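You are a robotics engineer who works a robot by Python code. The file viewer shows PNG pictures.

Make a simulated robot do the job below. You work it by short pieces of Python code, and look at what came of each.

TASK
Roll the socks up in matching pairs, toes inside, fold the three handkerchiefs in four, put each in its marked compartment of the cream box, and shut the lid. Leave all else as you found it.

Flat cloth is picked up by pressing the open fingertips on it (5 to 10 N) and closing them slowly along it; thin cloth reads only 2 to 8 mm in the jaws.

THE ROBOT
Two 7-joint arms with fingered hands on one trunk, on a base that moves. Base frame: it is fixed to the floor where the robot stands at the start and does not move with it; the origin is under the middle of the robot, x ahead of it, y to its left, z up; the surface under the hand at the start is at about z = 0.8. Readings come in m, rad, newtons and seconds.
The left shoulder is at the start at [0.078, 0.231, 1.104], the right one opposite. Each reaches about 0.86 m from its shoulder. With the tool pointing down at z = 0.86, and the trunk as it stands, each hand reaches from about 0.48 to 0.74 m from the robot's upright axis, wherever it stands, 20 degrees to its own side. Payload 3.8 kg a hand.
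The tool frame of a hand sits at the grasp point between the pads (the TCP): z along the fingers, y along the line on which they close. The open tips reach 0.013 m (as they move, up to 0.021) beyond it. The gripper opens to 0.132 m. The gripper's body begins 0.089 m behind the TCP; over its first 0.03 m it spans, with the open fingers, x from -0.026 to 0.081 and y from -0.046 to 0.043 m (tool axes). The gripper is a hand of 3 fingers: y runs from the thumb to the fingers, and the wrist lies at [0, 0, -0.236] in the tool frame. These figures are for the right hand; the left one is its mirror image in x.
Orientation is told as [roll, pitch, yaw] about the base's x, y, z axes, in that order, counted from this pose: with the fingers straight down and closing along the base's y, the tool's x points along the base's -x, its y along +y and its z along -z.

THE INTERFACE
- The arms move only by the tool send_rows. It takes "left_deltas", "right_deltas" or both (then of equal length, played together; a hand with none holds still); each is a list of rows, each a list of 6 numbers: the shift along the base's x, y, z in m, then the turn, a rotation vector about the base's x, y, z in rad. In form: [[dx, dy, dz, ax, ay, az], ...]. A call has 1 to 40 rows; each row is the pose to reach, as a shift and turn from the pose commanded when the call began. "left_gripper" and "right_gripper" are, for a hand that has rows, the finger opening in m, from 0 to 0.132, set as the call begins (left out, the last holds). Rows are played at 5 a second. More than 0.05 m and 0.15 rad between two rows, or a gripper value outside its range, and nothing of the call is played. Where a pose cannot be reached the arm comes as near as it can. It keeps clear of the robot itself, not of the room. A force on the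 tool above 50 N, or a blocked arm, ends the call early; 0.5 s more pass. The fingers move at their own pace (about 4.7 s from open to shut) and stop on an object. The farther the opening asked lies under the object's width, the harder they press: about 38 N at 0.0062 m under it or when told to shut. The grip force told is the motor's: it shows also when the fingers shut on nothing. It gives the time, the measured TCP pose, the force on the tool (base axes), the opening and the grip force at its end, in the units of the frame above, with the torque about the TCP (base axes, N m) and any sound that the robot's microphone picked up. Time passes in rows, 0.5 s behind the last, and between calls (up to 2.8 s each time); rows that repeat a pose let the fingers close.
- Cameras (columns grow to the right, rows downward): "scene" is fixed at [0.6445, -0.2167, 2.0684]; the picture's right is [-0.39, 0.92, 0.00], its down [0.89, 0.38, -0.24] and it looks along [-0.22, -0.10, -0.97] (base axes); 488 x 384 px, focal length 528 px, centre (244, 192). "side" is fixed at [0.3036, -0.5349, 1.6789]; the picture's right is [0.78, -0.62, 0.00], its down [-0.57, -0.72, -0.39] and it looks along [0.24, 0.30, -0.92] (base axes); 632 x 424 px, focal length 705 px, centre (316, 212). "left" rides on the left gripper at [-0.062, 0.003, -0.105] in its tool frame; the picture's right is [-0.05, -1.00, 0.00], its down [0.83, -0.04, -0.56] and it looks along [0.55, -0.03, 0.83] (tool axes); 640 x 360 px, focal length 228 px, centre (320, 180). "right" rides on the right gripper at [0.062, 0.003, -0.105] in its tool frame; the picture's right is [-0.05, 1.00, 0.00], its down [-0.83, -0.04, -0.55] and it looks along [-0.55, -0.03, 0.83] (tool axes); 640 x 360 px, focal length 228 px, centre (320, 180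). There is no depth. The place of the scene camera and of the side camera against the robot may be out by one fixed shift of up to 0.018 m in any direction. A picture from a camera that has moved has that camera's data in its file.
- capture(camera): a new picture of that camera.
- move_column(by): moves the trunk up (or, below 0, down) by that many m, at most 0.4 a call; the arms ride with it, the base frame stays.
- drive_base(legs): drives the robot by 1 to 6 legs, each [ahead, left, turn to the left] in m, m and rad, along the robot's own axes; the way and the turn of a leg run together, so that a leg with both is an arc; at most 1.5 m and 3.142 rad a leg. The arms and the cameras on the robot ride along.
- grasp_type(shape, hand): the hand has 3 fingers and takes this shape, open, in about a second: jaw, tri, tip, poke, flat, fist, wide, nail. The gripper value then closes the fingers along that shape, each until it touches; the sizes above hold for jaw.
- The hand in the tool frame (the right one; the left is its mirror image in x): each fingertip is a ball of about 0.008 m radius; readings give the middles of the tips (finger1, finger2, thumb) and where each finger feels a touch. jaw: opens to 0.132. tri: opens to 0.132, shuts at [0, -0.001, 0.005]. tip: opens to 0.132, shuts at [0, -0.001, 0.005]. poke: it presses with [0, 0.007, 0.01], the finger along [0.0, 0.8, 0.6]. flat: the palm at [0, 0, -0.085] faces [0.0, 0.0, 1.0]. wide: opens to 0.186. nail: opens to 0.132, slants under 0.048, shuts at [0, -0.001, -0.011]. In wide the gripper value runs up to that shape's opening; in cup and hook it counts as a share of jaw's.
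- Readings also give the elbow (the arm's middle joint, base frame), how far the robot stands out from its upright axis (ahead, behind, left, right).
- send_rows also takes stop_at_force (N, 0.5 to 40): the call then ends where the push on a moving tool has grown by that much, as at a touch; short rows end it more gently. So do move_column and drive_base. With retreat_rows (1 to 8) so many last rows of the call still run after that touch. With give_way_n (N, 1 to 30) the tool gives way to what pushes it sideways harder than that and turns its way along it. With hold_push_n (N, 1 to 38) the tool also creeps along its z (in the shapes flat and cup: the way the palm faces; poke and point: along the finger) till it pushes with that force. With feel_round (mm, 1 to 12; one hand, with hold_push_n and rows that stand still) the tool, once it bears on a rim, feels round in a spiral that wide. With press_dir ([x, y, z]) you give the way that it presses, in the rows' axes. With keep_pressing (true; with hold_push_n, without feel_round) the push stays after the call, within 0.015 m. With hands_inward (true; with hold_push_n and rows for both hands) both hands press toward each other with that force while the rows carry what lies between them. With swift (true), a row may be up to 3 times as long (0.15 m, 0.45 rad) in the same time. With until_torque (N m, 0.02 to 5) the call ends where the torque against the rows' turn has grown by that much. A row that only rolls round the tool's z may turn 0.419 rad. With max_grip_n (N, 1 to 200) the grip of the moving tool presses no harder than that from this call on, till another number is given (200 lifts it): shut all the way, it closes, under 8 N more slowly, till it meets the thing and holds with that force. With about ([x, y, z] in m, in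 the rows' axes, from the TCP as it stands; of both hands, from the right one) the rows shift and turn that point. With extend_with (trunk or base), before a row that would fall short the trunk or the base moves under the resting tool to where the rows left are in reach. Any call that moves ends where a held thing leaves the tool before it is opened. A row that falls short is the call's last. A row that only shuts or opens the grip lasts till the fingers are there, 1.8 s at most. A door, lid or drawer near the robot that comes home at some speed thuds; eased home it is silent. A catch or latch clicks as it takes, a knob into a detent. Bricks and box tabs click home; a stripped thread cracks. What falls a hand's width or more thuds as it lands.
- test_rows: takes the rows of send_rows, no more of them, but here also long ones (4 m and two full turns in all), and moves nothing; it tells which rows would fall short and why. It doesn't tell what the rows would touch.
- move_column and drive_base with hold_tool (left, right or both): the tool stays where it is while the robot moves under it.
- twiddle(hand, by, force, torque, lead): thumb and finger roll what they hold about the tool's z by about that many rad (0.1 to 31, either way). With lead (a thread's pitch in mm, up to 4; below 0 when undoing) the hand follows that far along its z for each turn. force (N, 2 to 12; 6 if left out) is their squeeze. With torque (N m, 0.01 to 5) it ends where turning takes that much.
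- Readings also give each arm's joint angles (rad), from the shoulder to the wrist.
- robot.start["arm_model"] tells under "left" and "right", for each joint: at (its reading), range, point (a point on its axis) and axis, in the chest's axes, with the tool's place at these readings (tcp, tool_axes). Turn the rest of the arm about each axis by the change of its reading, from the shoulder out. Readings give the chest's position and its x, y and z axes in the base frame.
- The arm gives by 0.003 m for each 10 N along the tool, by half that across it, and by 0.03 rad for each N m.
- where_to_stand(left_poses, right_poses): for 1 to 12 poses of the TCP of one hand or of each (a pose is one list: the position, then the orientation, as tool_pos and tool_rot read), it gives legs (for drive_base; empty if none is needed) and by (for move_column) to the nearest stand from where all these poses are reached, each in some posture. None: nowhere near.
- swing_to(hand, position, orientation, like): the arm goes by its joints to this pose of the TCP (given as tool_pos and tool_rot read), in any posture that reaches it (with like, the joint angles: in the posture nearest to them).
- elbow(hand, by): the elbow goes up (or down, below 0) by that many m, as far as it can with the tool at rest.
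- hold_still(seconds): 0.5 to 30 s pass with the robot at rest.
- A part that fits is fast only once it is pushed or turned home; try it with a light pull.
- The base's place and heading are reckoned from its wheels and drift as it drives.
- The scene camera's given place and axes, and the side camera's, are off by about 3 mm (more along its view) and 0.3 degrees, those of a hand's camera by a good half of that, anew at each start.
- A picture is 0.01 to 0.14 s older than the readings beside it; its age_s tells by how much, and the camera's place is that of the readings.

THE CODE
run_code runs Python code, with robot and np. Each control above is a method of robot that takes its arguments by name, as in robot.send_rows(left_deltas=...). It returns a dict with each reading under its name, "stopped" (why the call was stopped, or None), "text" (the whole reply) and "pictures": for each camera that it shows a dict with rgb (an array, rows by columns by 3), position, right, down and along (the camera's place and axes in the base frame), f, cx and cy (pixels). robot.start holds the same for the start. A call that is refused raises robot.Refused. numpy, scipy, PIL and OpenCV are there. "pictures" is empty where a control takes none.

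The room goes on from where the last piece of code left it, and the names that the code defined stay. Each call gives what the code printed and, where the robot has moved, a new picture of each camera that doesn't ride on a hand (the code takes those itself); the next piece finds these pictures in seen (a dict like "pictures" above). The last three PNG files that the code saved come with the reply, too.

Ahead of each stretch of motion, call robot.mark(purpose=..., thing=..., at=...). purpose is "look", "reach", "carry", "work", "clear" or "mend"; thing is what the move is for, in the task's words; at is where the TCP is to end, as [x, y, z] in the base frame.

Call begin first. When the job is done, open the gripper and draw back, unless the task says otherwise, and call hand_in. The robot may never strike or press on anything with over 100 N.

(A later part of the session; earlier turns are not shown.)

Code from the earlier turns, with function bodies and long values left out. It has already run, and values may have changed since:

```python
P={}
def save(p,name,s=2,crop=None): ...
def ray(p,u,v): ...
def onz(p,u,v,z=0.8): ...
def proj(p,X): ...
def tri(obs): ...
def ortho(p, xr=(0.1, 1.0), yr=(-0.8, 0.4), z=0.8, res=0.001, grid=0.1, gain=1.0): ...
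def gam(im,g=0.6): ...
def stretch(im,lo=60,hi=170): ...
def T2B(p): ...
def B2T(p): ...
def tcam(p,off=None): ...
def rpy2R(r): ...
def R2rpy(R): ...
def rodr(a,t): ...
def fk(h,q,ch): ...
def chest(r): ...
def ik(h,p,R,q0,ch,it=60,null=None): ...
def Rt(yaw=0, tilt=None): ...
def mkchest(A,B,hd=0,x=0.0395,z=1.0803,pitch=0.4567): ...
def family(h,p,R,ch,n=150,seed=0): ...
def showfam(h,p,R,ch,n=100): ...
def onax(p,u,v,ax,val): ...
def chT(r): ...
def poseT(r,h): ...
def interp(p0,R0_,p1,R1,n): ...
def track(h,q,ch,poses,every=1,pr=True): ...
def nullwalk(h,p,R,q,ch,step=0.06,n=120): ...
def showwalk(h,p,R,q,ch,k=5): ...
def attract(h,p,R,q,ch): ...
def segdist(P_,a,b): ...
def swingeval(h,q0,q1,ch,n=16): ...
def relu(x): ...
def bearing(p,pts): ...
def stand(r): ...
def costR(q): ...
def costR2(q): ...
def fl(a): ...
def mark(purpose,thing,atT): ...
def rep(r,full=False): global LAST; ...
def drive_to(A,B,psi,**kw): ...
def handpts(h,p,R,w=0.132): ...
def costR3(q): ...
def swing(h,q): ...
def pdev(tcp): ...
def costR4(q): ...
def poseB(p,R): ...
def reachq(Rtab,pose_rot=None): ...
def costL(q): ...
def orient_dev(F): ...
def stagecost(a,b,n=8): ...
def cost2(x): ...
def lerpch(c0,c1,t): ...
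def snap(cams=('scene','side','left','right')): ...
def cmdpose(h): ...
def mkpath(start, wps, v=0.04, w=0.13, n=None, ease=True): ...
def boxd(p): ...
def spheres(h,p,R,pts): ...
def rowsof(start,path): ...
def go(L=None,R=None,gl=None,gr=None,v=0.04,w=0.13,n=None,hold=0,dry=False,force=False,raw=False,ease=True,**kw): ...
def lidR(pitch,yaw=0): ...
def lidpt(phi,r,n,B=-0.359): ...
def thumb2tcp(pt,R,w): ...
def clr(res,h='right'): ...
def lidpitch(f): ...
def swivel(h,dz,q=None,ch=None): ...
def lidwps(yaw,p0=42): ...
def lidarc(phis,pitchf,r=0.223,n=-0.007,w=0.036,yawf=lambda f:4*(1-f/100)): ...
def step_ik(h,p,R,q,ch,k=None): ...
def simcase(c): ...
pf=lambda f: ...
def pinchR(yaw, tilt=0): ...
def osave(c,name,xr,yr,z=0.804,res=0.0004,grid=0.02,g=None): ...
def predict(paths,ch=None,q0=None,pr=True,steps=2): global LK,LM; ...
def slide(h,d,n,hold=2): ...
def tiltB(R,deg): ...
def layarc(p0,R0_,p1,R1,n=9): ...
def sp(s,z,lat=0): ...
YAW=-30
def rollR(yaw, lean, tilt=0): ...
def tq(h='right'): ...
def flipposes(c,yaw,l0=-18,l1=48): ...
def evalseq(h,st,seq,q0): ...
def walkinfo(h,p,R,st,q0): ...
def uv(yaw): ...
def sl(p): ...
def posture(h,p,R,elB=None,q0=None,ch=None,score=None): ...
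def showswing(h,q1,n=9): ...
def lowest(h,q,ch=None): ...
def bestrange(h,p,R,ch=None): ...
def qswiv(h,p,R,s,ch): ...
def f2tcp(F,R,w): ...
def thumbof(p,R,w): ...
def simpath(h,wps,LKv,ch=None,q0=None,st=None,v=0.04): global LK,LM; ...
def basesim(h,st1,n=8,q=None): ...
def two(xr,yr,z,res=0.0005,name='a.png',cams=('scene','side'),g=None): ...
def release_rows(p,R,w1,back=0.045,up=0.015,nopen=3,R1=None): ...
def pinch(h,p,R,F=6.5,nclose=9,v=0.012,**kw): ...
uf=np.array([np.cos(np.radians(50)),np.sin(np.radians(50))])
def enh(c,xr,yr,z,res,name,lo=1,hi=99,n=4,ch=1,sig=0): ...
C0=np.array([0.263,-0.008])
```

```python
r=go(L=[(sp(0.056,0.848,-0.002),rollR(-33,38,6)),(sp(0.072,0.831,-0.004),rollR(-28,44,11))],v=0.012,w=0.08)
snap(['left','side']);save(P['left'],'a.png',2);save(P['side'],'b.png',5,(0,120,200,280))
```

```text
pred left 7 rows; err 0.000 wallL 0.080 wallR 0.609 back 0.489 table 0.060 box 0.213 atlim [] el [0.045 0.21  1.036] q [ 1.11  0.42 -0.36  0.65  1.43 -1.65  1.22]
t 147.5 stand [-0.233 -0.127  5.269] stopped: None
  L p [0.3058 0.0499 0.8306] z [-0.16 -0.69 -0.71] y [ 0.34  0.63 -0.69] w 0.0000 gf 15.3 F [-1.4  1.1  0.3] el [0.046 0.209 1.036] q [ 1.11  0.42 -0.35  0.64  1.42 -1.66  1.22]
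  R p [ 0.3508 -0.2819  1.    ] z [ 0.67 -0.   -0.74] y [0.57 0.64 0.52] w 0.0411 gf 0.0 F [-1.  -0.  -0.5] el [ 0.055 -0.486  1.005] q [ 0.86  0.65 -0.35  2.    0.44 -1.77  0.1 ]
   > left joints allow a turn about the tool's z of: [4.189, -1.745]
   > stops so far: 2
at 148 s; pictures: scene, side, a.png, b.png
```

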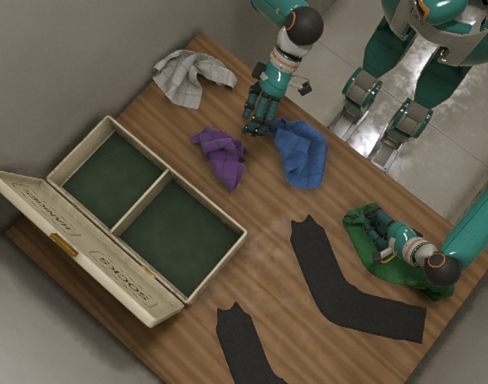

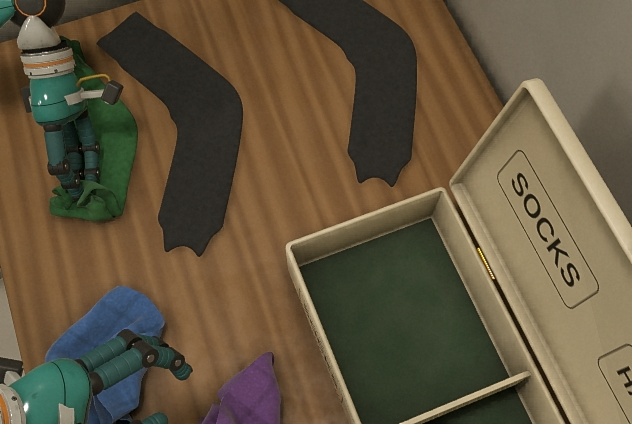

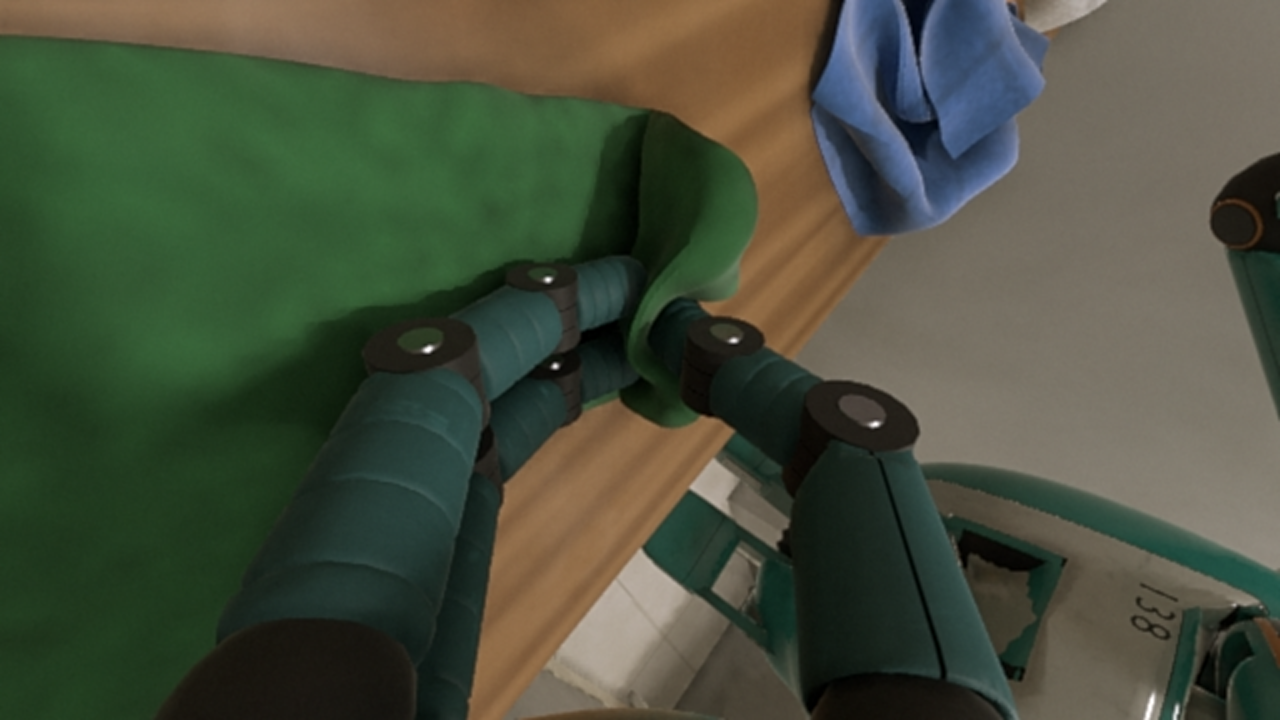

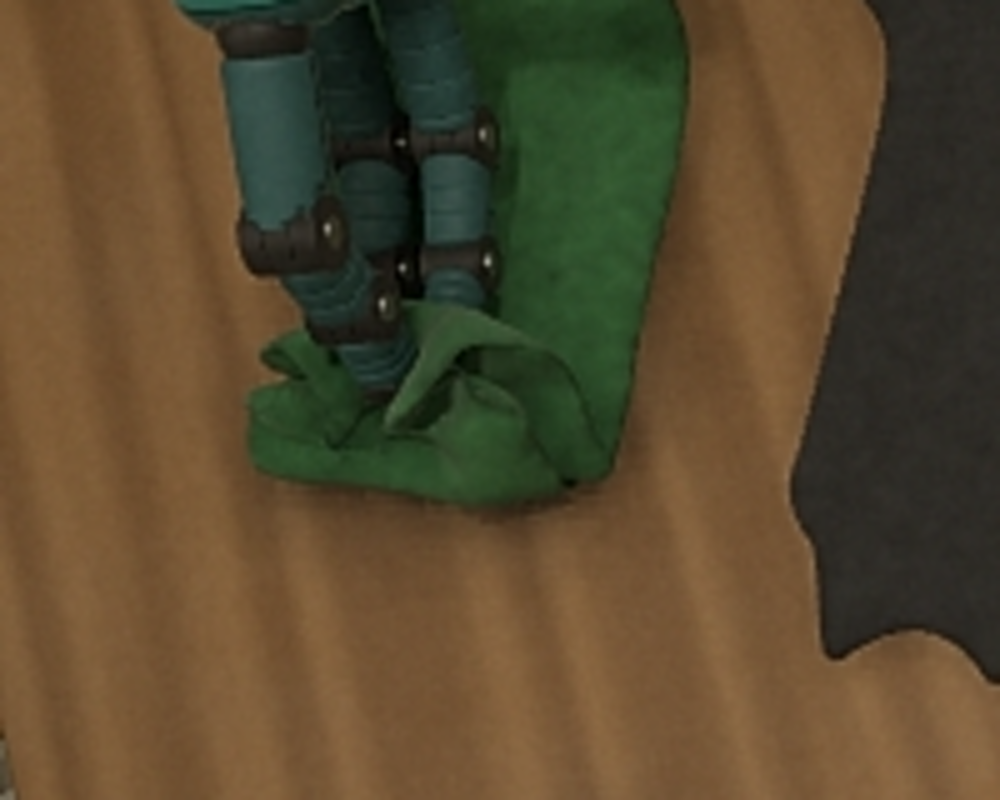

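```python
Re=rollR(-26,44,14);pe=sp(0.090,0.831,-0.008)
r=go(L=[(pe,Re)],v=0.012,w=0.08)
def release2(p,R,w1,u,fwd=0.035,up=0.006,nopen=3,R1=None):
    F=p+R@np.array([0,0.008,0.005]);rows=[];u=np.r_[u,0]
    for k in range(nopen): rows.append((f2tcp(F,R,min(w1,0.0056*(k+0.7))),R))
    for k,t in enumerate((0.2,0.5,0.8,1)): rows.append((f2tcp(F+u*fwd*t+[0,0,up*t*t],R,min(w1,0.0056*(nopen+k+0.7))),R))
    return rows
mark('clear','green socks',pe+[0,0.03,0.02])
ud=np.array([np.cos(np.radians(78)),np.sin(np.radians(78))])
r=go(L=release2(*cmdpose('left'),0.02,ud),raw=True,gl=0.02)
snap(['left','side']);save(P['left'],'a.png',2);save(P['side'],'b.png',5,(0,120,200,280))
```

```text
pred left 3 rows; err 0.000 wallL 0.066 wallR 0.688 back 0.493 table 0.059 box 0.267 atlim [] el [0.036 0.224 1.028] q [ 1.06  0.46 -0.32  0.7   1.43 -1.61  1.24]
t 148.4 stand [-0.233 -0.127  5.269] stopped: None
  L p [0.3149 0.0657 0.8304] z [-0.07 -0.72 -0.7 ] y [ 0.31  0.65 -0.7 ] w 0.0000 gf 15.3 F [-1.3  0.8  0.1] el [0.036 0.223 1.028] q [ 1.06  0.46 -0.31  0.69  1.44 -1.61  1.24]
  R p [ 0.3509 -0.2819  0.9998] z [ 0.67 -0.   -0.74] y [0.57 0.64 0.52] w 0.0411 gf 0.0 F [-1.1 -0.1 -0.4] el [ 0.055 -0.486  1.005] q [ 0.86  0.65 -0.35  2.    0.44 -1.77  0.1 ]
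   > left joints allow a turn about the tool's z of: [4.189, -1.745]
   > stops so far: 2
 pred left 7 rows; err 0.000 wallL 0.043 wallR 0.697 back 0.489 table 0.059 box 0.279 atlim [] el [0.041 0.231 1.043] q [ 1.1   0.49 -0.3   0.62  1.45 -1.65  1.19]
t 150.3 stand [-0.233 -0.127  5.269] stopped: None
  L p [0.3184 0.0938 0.8436] z [-0.08 -0.71 -0.7 ] y [ 0.31  0.64 -0.7 ] w 0.0214 gf 0.0 F [-1.3  0.5  0.1] el [0.042 0.231 1.043] q [ 1.1   0.49 -0.3   0.62  1.44 -1.66  1.19]
  R p [ 0.3509 -0.2819  0.9997] z [ 0.67 -0.   -0.74] y [0.57 0.64 0.52] w 0.0411 gf 0.0 F [-1.1 -0.1 -0.5] el [ 0.055 -0.486  1.005] q [ 0.86  0.65 -0.35  2.    0.44 -1.77  0.1 ]
   > left joints allow a turn about the tool's z of: [4.189, -1.745]
   > stops so far: 2
at 150 s; pictures: scene, side, a.png, b.png
```

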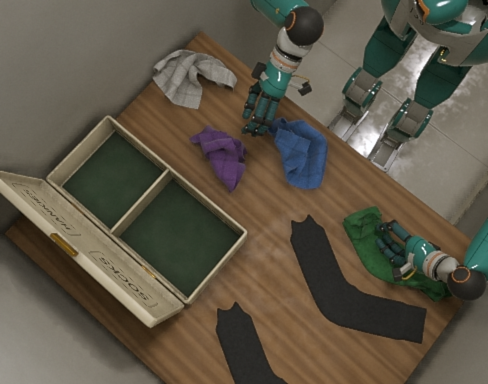

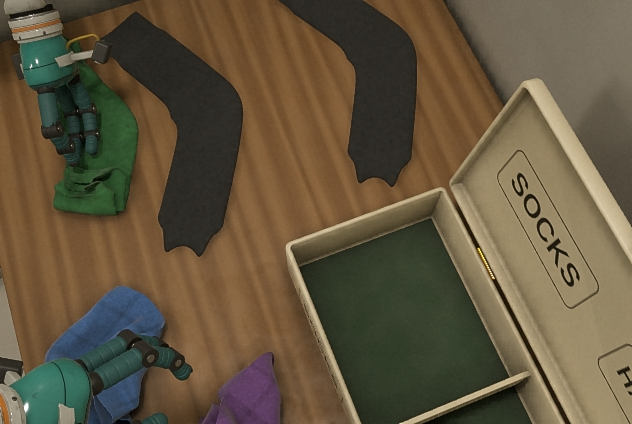

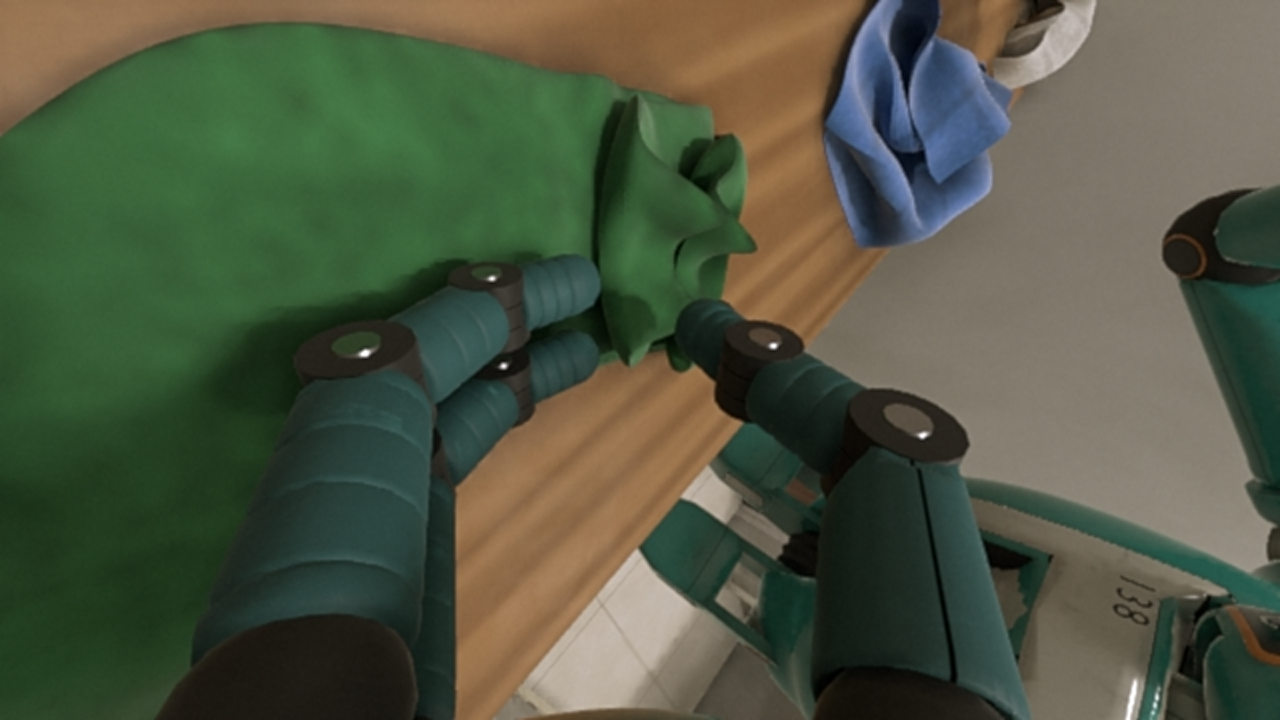

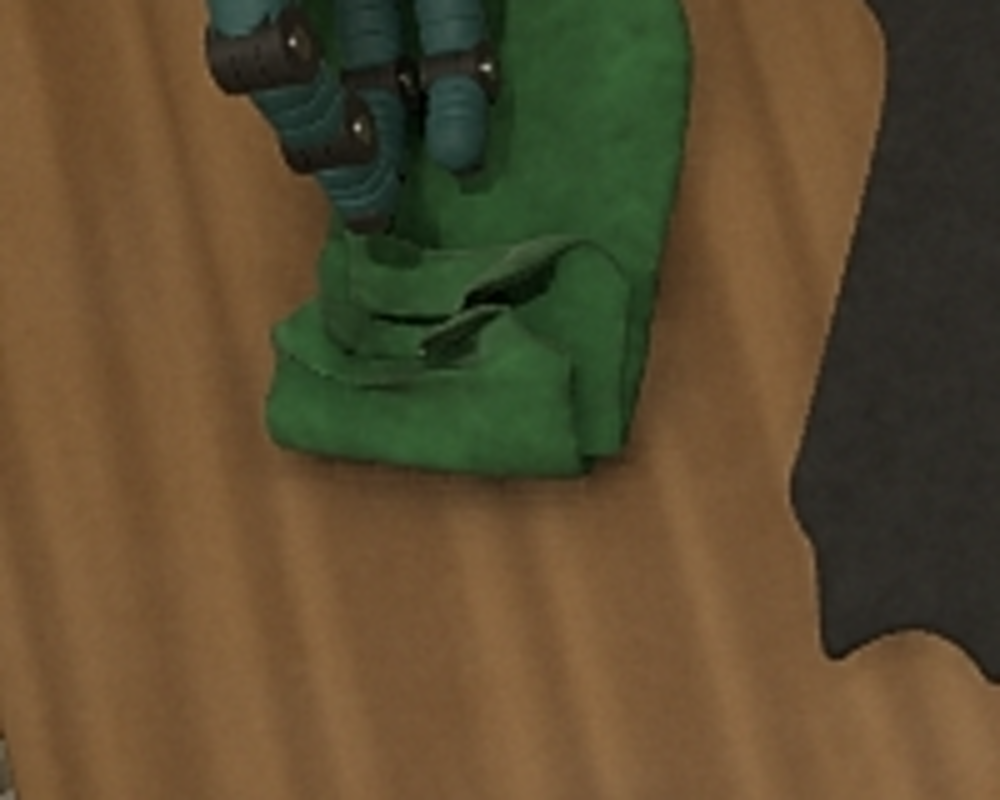

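```python
snap(['scene','side']);two((0.22,0.42),(-0.04,0.34),0.812,res=0.00035,name='a.png')
```

```text
at 150 s; pictures: a.png
```

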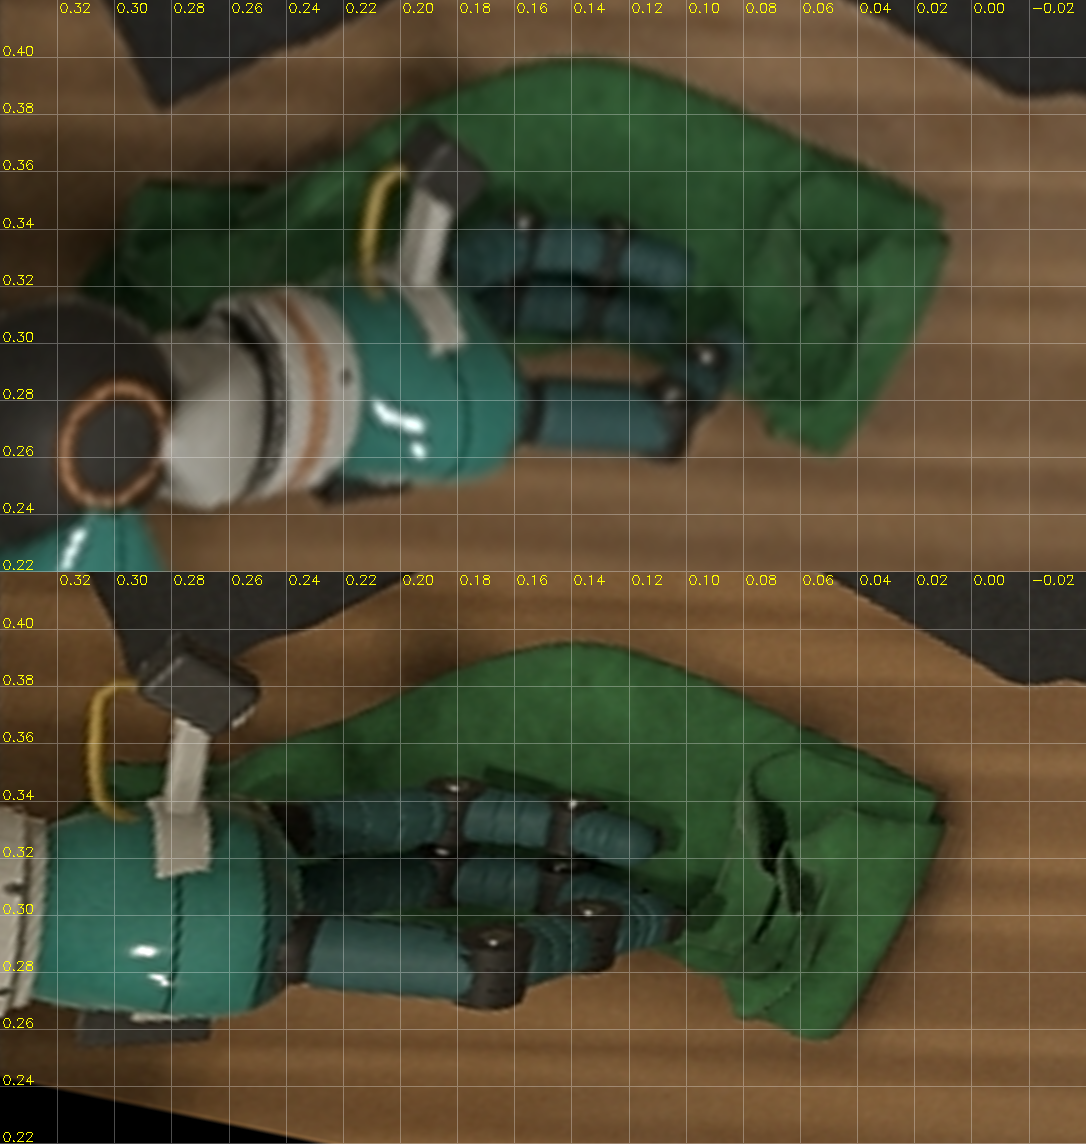

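```python
def setframe(N,yaw):
    global C0,uf,YAW
    C0=np.array(N,float);YAW=yaw;uf=np.array([np.cos(np.radians(90+yaw)),np.sin(np.radians(90+yaw))])
setframe((0.306,0.021),-27)
mark('reach','green socks: rear edge of the roll',sp(0.008,0.824))
r=go(L=[(np.array([0.318,0.085,0.868]),rollR(-26,30,10)),(sp(0.008,0.856),rollR(-27,-12))],v=0.03,w=0.13,gl=0.026)
snap(['left']);save(P['left'],'a.png',2);osave('left','b.png',(0.24,0.39),(-0.03,0.13),z=0.812,res=0.0002,g=0.8)
```

```text
pred left 9 rows; err 0.000 wallL 0.048 wallR 0.534 back 0.490 table 0.084 box 0.195 atlim [] el [0.063 0.18  1.055] q [ 1.22  0.39 -0.83  1.23  0.82 -1.79  1.86]
t 152.5 stand [-0.233 -0.127  5.269] stopped: None
  L p [0.3103 0.028  0.8566] z [ 0.09  0.19 -0.98] y [0.44 0.87 0.21] w 0.0269 gf 0.0 F [ 0.6 -0.2  0.4] el [0.064 0.179 1.058] q [ 1.23  0.39 -0.84  1.22  0.82 -1.79  1.87]
  R p [ 0.3509 -0.2819  0.9998] z [ 0.67 -0.   -0.74] y [0.57 0.64 0.52] w 0.0411 gf 0.1 F [-1.2 -0.2 -0.3] el [ 0.055 -0.486  1.005] q [ 0.86  0.65 -0.35  2.    0.44 -1.77  0.1 ]
   > left joints allow a turn about the tool's z of: [5.061, -1.92]
   > stops so far: 2
at 153 s; pictures: scene, side, a.png, b.png
```

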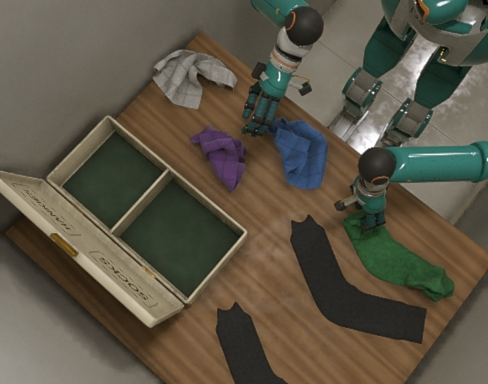

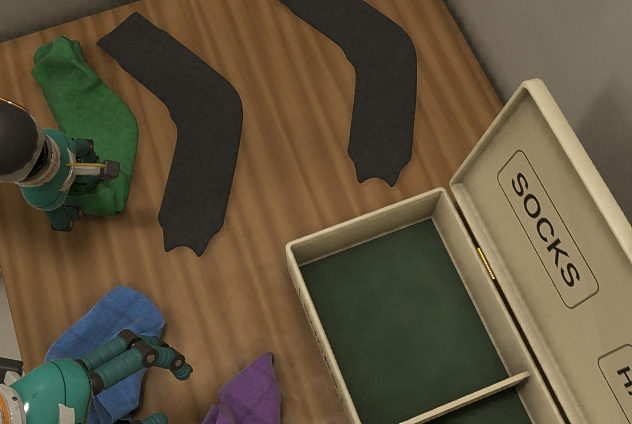

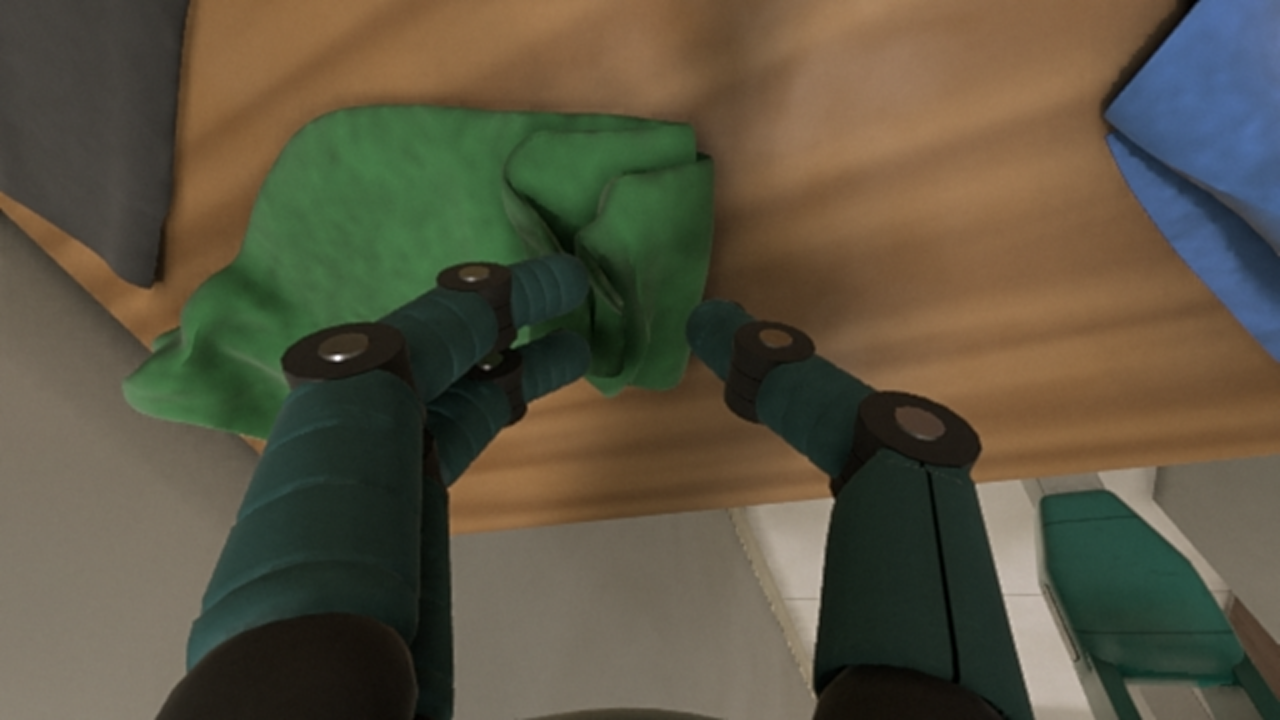

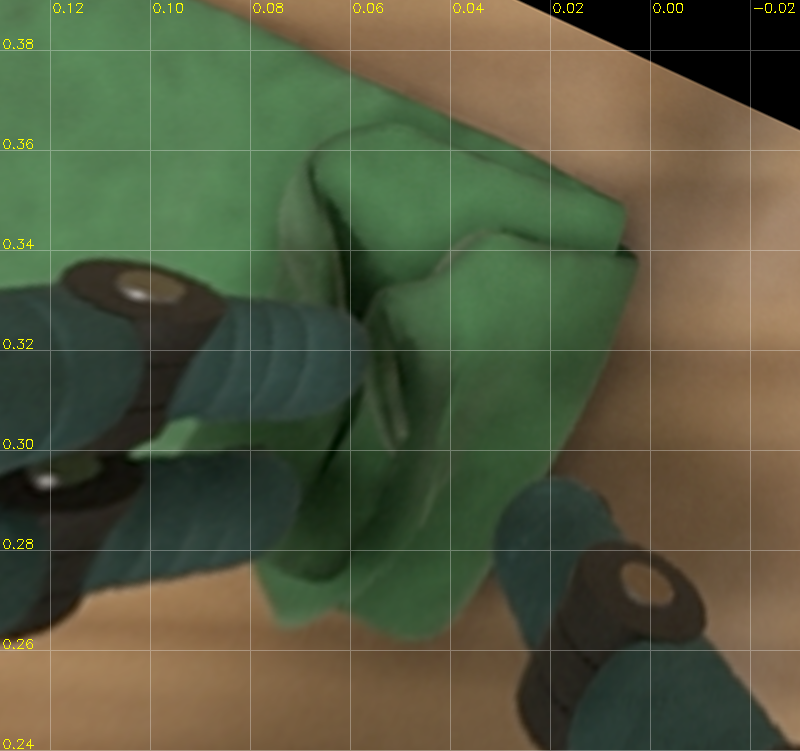

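```python
def scoop(sF,zF,w0,lat=0.0,lean1=10,tilt=0,h='left',wend=0.002,F=3):
    l0=-np.degrees(np.arcsin((zF+0.0012-0.8135)/(w0+0.017)))
    Rg=rollR(YAW,l0,tilt);pg=f2tcp(sp(sF,zF+0.0015,lat),Rg,w0);print('lean0 %.1f thumb'%l0,sl(thumbof(pg,Rg,w0)))
    r=go(L=[(pg,Rg)],v=0.014,w=0.07)
    if r is None: return
    r=go(L=[],n=2,hold_push_n=F);print(tq('left'),[l for l in r['text'].split('\n') if 'left_touch' in l])
    p,R=poseT(r,'left');F0=p+R@np.array([0,w0/2+0.008,0.005]);print('F0',F0.round(4))
    rows=[];k=0;w_=w0
    while w_>0.016:
        k+=1;w_=w0-0.0056*(k-0.3);R=rollR(YAW,l0,tilt);rows.append((f2tcp(F0-[0,0,min(0.002,0.001*k)],R,w_),R))
    for t in (0.3,0.65,1,1):
        k+=1;w_=max(wend,w0-0.0056*(k-0.3));R=rollR(YAW,l0+(lean1-l0)*t,tilt);rows.append((f2tcp(F0-[0,0,0.002],R,w_),R))
    return go(L=rows,raw=True,gl=0.0,hold_push_n=F)
setframe((0.304,0.016),-27)
mark('work','green socks: second turn',sp(0.06,0.83))
r=scoop(0.026,0.8215,0.0269,lat=0.002)
snap(['left','side']);save(P['left'],'a.png',2);save(P['side'],'b.png',5,(0,120,200,280))
```

```text
lean0 -12.1 thumb [-0.0171  0.002 ]
 pred left 4 rows; err 0.000 wallL 0.112 wallR 0.525 back 0.520 table 0.082 box 0.183 atlim [] el [0.059 0.17  1.044] q [ 1.19  0.35 -0.87  1.18  0.79 -1.73  1.87]
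t 153.8 stand [-0.233 -0.127  5.269] stopped: None
  L p [0.3073 0.0185 0.8237] z [ 0.1   0.19 -0.98] y [0.45 0.87 0.21] w 0.0272 gf 0.0 F [1.  0.1 3.2] el [0.059 0.17  1.043] q [ 1.19  0.35 -0.87  1.18  0.78 -1.73  1.87]
  R p [ 0.3508 -0.2819  0.9998] z [ 0.67 -0.   -0.74] y [0.57 0.64 0.52] w 0.0411 gf 0.0 F [-1.2  0.1 -0.4] el [ 0.054 -0.487  1.005] q [ 0.86  0.65 -0.36  2.    0.44 -1.77  0.1 ]
   > left joints allow a turn about the tool's z of: [5.061, -1.92]
   > stops so far: 2
 pred left 2 rows; err 0.000 wallL 0.121 wallR 0.524 back 0.523 table 0.081 box 0.182 atlim [] el [0.059 0.169 1.043] q [ 1.19  0.35 -0.87  1.18  0.78 -1.73  1.87]
t 154.9 stand [-0.233 -0.127  5.269] stopped: None
  L p [0.3075 0.0187 0.8241] z [ 0.1   0.19 -0.98] y [0.45 0.87 0.21] w 0.0245 gf 0.2 F [ 1.  -0.1  4.5] el [0.059 0.17  1.043] q [ 1.19  0.35 -0.87  1.18  0.78 -1.73  1.87]
  R p [ 0.3507 -0.2819  0.9995] z [ 0.67 -0.   -0.74] y [0.57 0.64 0.51] w 0.0411 gf 0.1 F [-1.3  0.  -0.3] el [ 0.054 -0.487  1.005] q [ 0.86  0.65 -0.36  2.    0.44 -1.77  0.1 ]
   > left_mean force: [1.08, -0.27, 3.92]
   > right_mean force: [-1.08, 0.34, -0.33]
   > left joints allow a turn about the tool's z of: [5.061, -1.92]
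   > stops so far: 2
[-0.107  0.079 -0.003] []
F0 [0.3176 0.0383 0.8238]
 pred left 7 rows; err 0.000 wallL 0.104 wallR 0.526 back 0.497 table 0.082 box 0.183 atlim [] el [0.058 0.186 1.049] q [ 1.18  0.39 -0.66  0.97  1.06 -1.67  1.6 ]
t 156.8 stand [-0.233 -0.127  5.269] stopped: None
  L p [0.3144 0.031  0.8275] z [-0.08 -0.16 -0.98] y [ 0.45  0.88 -0.18] w 0.0000 gf 15.1 F [-0.1  0.5  2.1] el [0.058 0.186 1.048] q [ 1.18  0.39 -0.65  0.97  1.05 -1.67  1.59]
  R p [ 0.3508 -0.282   0.9997] z [ 0.67 -0.   -0.74] y [0.57 0.64 0.52] w 0.0411 gf 0.1 F [-1.   0.1 -0.3] el [ 0.055 -0.486  1.005] q [ 0.86  0.65 -0.35  2.    0.44 -1.77  0.1 ]
   > left joints allow a turn about the tool's z of: [4.538, -2.094]
   > stops so far: 2
at 157 s; pictures: scene, side, a.png, b.png
```

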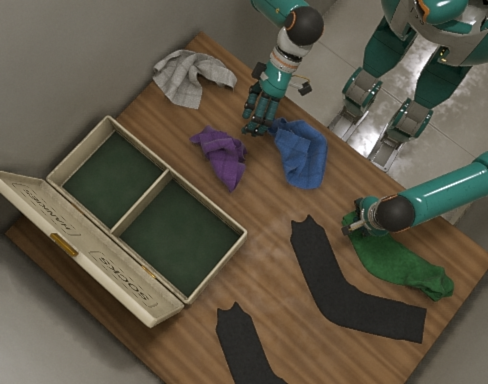

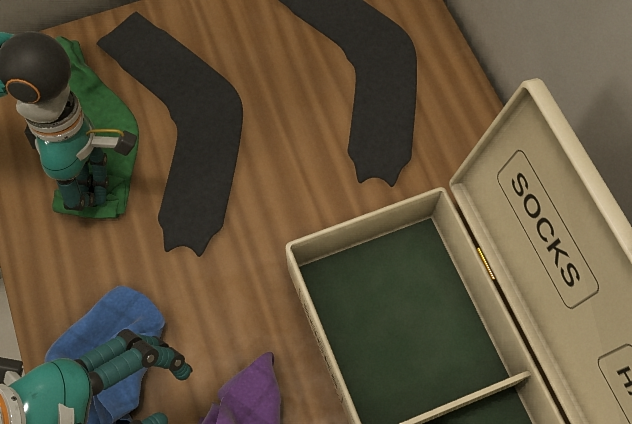

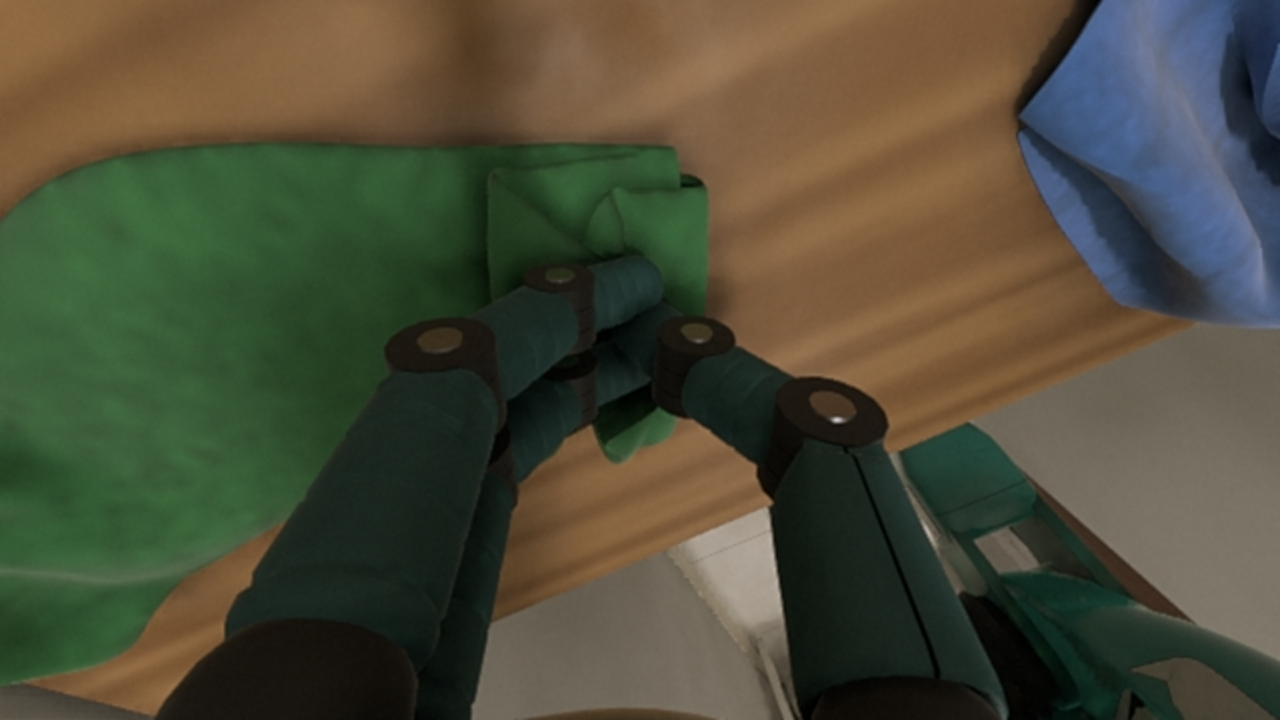

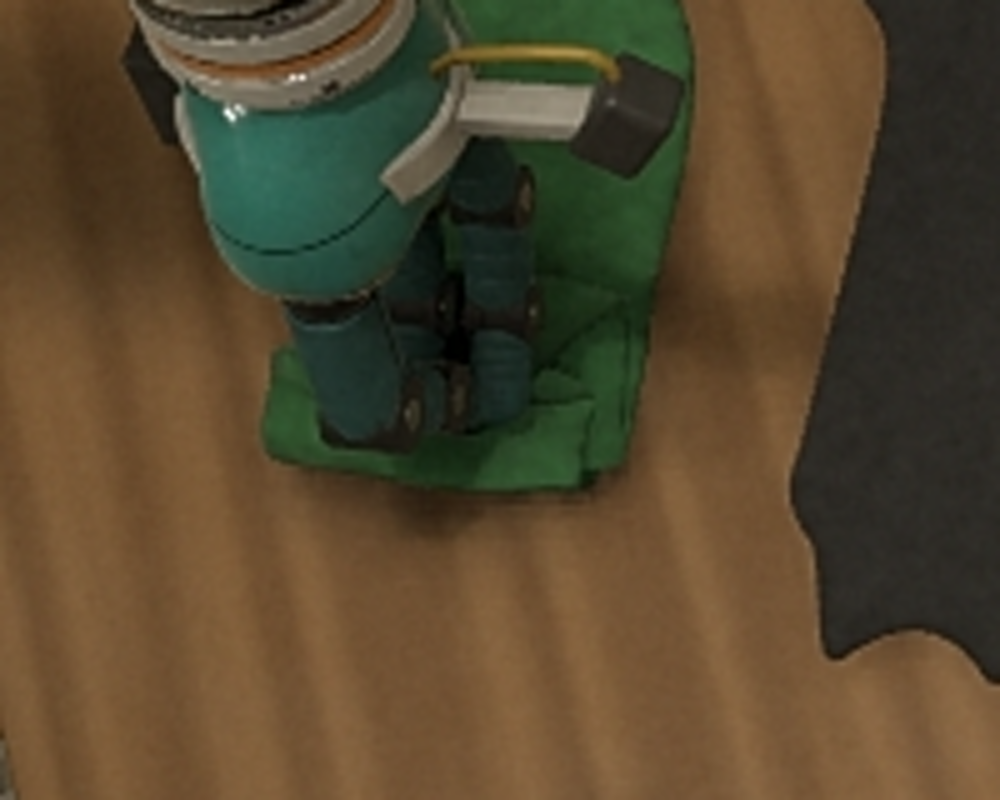

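```python
mark('mend','green socks: pinch the rear edge again',sp(0.012,0.824))
Rg=rollR(YAW,-12);pg=f2tcp(sp(0.035,0.836,0.002),Rg,0.034)
p,R=cmdpose('left')
r=go(L=[(p+[0,0,0.009],rollR(YAW,5)),(pg,Rg)],n=7,gl=0.034)
snap(['left']);save(P['left'],'a.png',2);osave('left','b.png',(0.24,0.39),(-0.03,0.13),z=0.809,res=0.0002,g=0.8)
```

```text
pred left 7 rows; err 0.000 wallL 0.103 wallR 0.530 back 0.499 table 0.090 box 0.186 atlim [] el [0.061 0.173 1.048] q [ 1.2   0.36 -0.85  1.19  0.79 -1.75  1.86]
t 158.8 stand [-0.233 -0.127  5.269] stopped: None
  L p [0.3104 0.0235 0.8361] z [ 0.1   0.18 -0.98] y [0.44 0.87 0.21] w 0.0330 gf 0.1 F [0.9 0.3 0.4] el [0.06  0.173 1.047] q [ 1.2   0.36 -0.84  1.19  0.79 -1.75  1.86]
  R p [ 0.3509 -0.2819  0.9999] z [ 0.67 -0.   -0.74] y [0.57 0.64 0.52] w 0.0411 gf 0.1 F [-1.2  0.1 -0.4] el [ 0.055 -0.486  1.005] q [ 0.86  0.65 -0.35  2.    0.44 -1.77  0.1 ]
   > left joints allow a turn about the tool's z of: [5.061, -1.92]
   > stops so far: 2
at 159 s; pictures: scene, side, a.png, b.png
```

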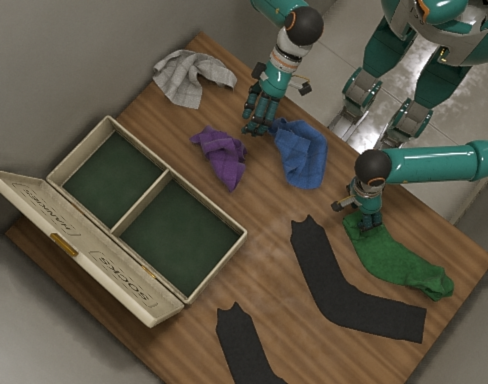

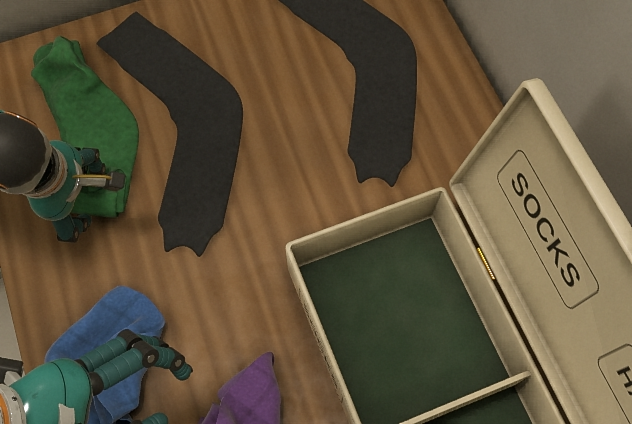

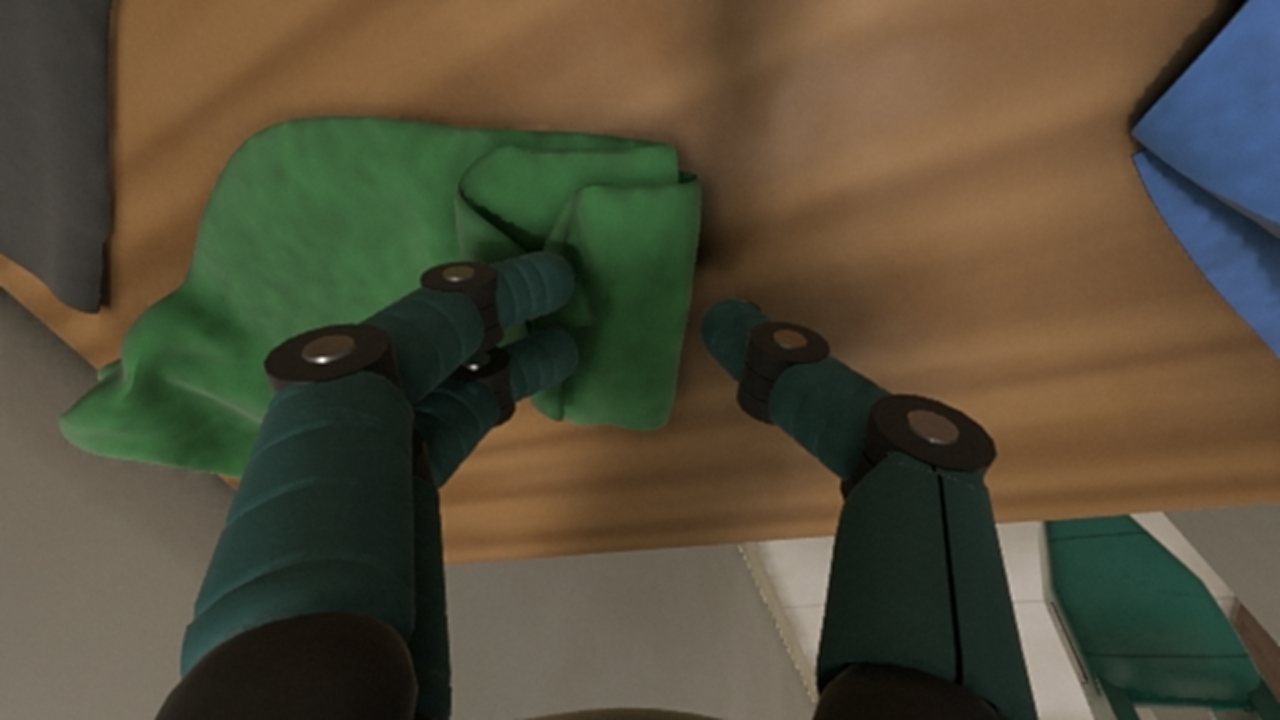

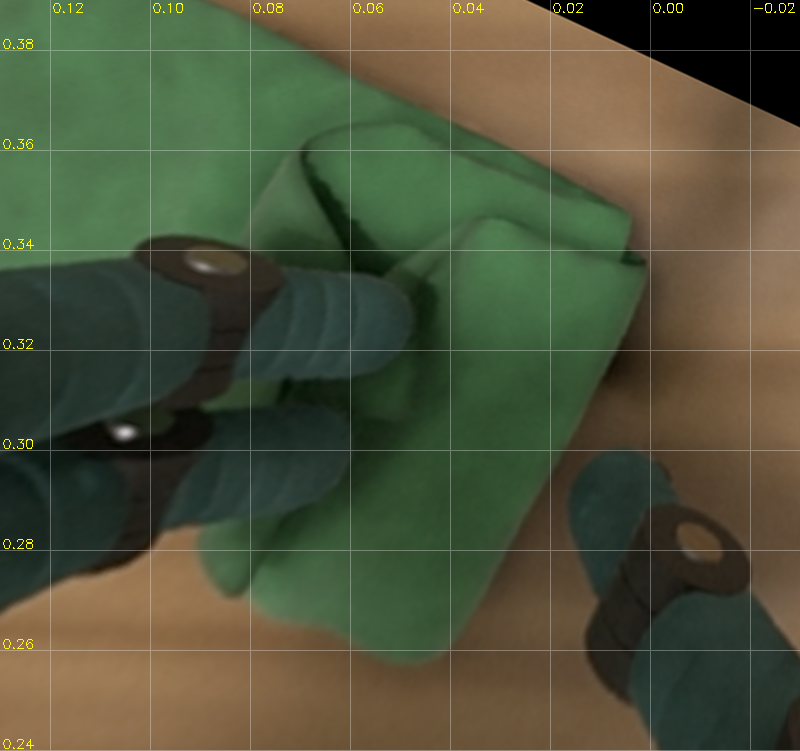

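```python
def scoop2(sF,zF,w0,lat=0.0,lean1=8,tilt=0,F=3,wlift=0.007,lmin=-24,sink=0.002):
    ZTB=0.8131
    ln=lambda z,w:max(lmin,-np.degrees(np.arcsin(min(0.9,(z+0.0012-ZTB)/(w+0.017)))))
    l0=ln(zF,w0);Rg=rollR(YAW,l0,tilt);pg=f2tcp(sp(sF,zF+0.001,lat),Rg,w0);print('lean0 %.1f thumb'%l0,sl(thumbof(pg,Rg,w0)))
    r=go(L=[(pg,Rg)],v=0.014,w=0.07)
    if r is None: return
    r=go(L=[],n=2,hold_push_n=F);print(tq('left'),[l for l in r['text'].split('\n') if 'left_touch' in l])
    p,R=poseT(r,'left');F0=p+R@np.array([0,w0/2+0.008,0.005]);print('F0',F0.round(4),'thumb',thumbof(p,R,w0).round(4))
    rows=[];k=0;w_=w0
    while w_>wlift+0.003:
        k+=1;w_=w0-0.0056*(k-0.3);z=F0[2]-min(sink,0.0007*k);l_=ln(z,w_);R=rollR(YAW,l_,tilt);rows.append((f2tcp(np.r_[F0[:2],z],R,w_),R))
    n=int(np.ceil((lean1-l_)/8))
    for t in list(np.arange(1,n+1)/n):
        k+=1;w_=max(0.002,w0-0.0056*(k-0.3));R=rollR(YAW,l_+(lean1-l_)*t,tilt);rows.append((f2tcp(np.r_[F0[:2],z+0.002*t],R,w_),R))
    return go(L=rows,raw=True,gl=0.0,hold_push_n=F)
setframe((0.303,0.0165),-27)
r=scoop2(0.036,0.8235,0.033,lat=0.003)
snap(['left','side']);save(P['left'],'a.png',2);save(P['side'],'b.png',5,(0,120,200,280))
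```

```text
lean0 -13.4 thumb [-0.0129  0.003 ]
 pred left 2 rows; err 0.000 wallL 0.118 wallR 0.526 back 0.521 table 0.082 box 0.183 atlim [] el [0.059 0.17  1.043] q [ 1.19  0.35 -0.86  1.18  0.76 -1.73  1.86]
t 159.5 stand [-0.233 -0.127  5.269] stopped: None
  L p [0.3104 0.0248 0.8238] z [ 0.1   0.2  -0.97] y [0.44 0.87 0.23] w 0.0333 gf 0.1 F [ 0.9 -0.5  1.3] el [0.058 0.169 1.042] q [ 1.19  0.35 -0.86  1.18  0.76 -1.74  1.86]
  R p [ 0.3508 -0.2819  0.9998] z [ 0.67 -0.   -0.74] y [0.57 0.64 0.52] w 0.0411 gf 0.0 F [-1.2  0.1 -0.5] el [ 0.055 -0.486  1.005] q [ 0.86  0.65 -0.35  2.    0.44 -1.77  0.1 ]
   > left_touch: [-, -, [-0.0051, -0.0284, 0.015]]
   > left joints allow a turn about the tool's z of: [5.061, -1.92]
   > stops so far: 2
 pred left 2 rows; err 0.000 wallL 0.120 wallR 0.527 back 0.521 table 0.082 box 0.183 atlim [] el [0.058 0.17  1.042] q [ 1.19  0.35 -0.86  1.17  0.76 -1.73  1.86]
t 160.1 stand [-0.233 -0.127  5.269] stopped: None
  L p [0.3104 0.0248 0.8237] z [ 0.1   0.21 -0.97] y [0.44 0.87 0.23] w 0.0333 gf 0.1 F [ 0.9 -1.1  2.1] el [0.058 0.17  1.042] q [ 1.19  0.35 -0.86  1.18  0.76 -1.74  1.86]
  R p [ 0.3508 -0.282   0.9996] z [ 0.67 -0.   -0.74] y [0.57 0.64 0.51] w 0.0411 gf 0.0 F [-1.2  0.1 -0.3] el [ 0.055 -0.486  1.005] q [ 0.86  0.65 -0.36  2.    0.44 -1.77  0.1 ]
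   > left_mean force: [0.56, -1.19, 2.24]
   > left_touch: [-, -, [-0.0049, -0.0289, 0.015]]
   > right_mean force: [-1.15, 0.38, -0.43]
   > left joints allow a turn about the tool's z of: [5.061, -1.92]
   > stops so far: 2
[-0.002  0.119 -0.013] ['left_touch: [-, -, [-0.0049, -0.0289, 0.015]]']
F0 [0.3217 0.0471 0.8245] thumb [0.2996 0.0035 0.8139]
 pred left 9 rows; err 0.000 wallL 0.102 wallR 0.500 back 0.495 table 0.074 box 0.181 atlim [] el [0.059 0.188 1.051] q [ 1.19  0.39 -0.66  0.98  1.03 -1.68  1.6 ]
t 162.4 stand [-0.233 -0.127  5.269] stopped: None
  L p [0.3182 0.0405 0.8282] z [-0.06 -0.12 -0.99] y [ 0.46  0.88 -0.14] w 0.0000 gf 15.2 F [-0.   0.7  1.9] el [0.058 0.187 1.048] q [ 1.18  0.39 -0.65  0.98  1.01 -1.68  1.59]
  R p [ 0.3508 -0.2819  0.9995] z [ 0.67 -0.   -0.74] y [0.57 0.64 0.51] w 0.0411 gf 0.1 F [-1.1 -0.  -0.4] el [ 0.055 -0.486  1.005] q [ 0.86  0.65 -0.35  2.    0.44 -1.77  0.1 ]
   > left joints allow a turn about the tool's z of: [4.538, -2.094]
   > stops so far: 2
at 163 s; pictures: scene, side, a.png, b.png
```

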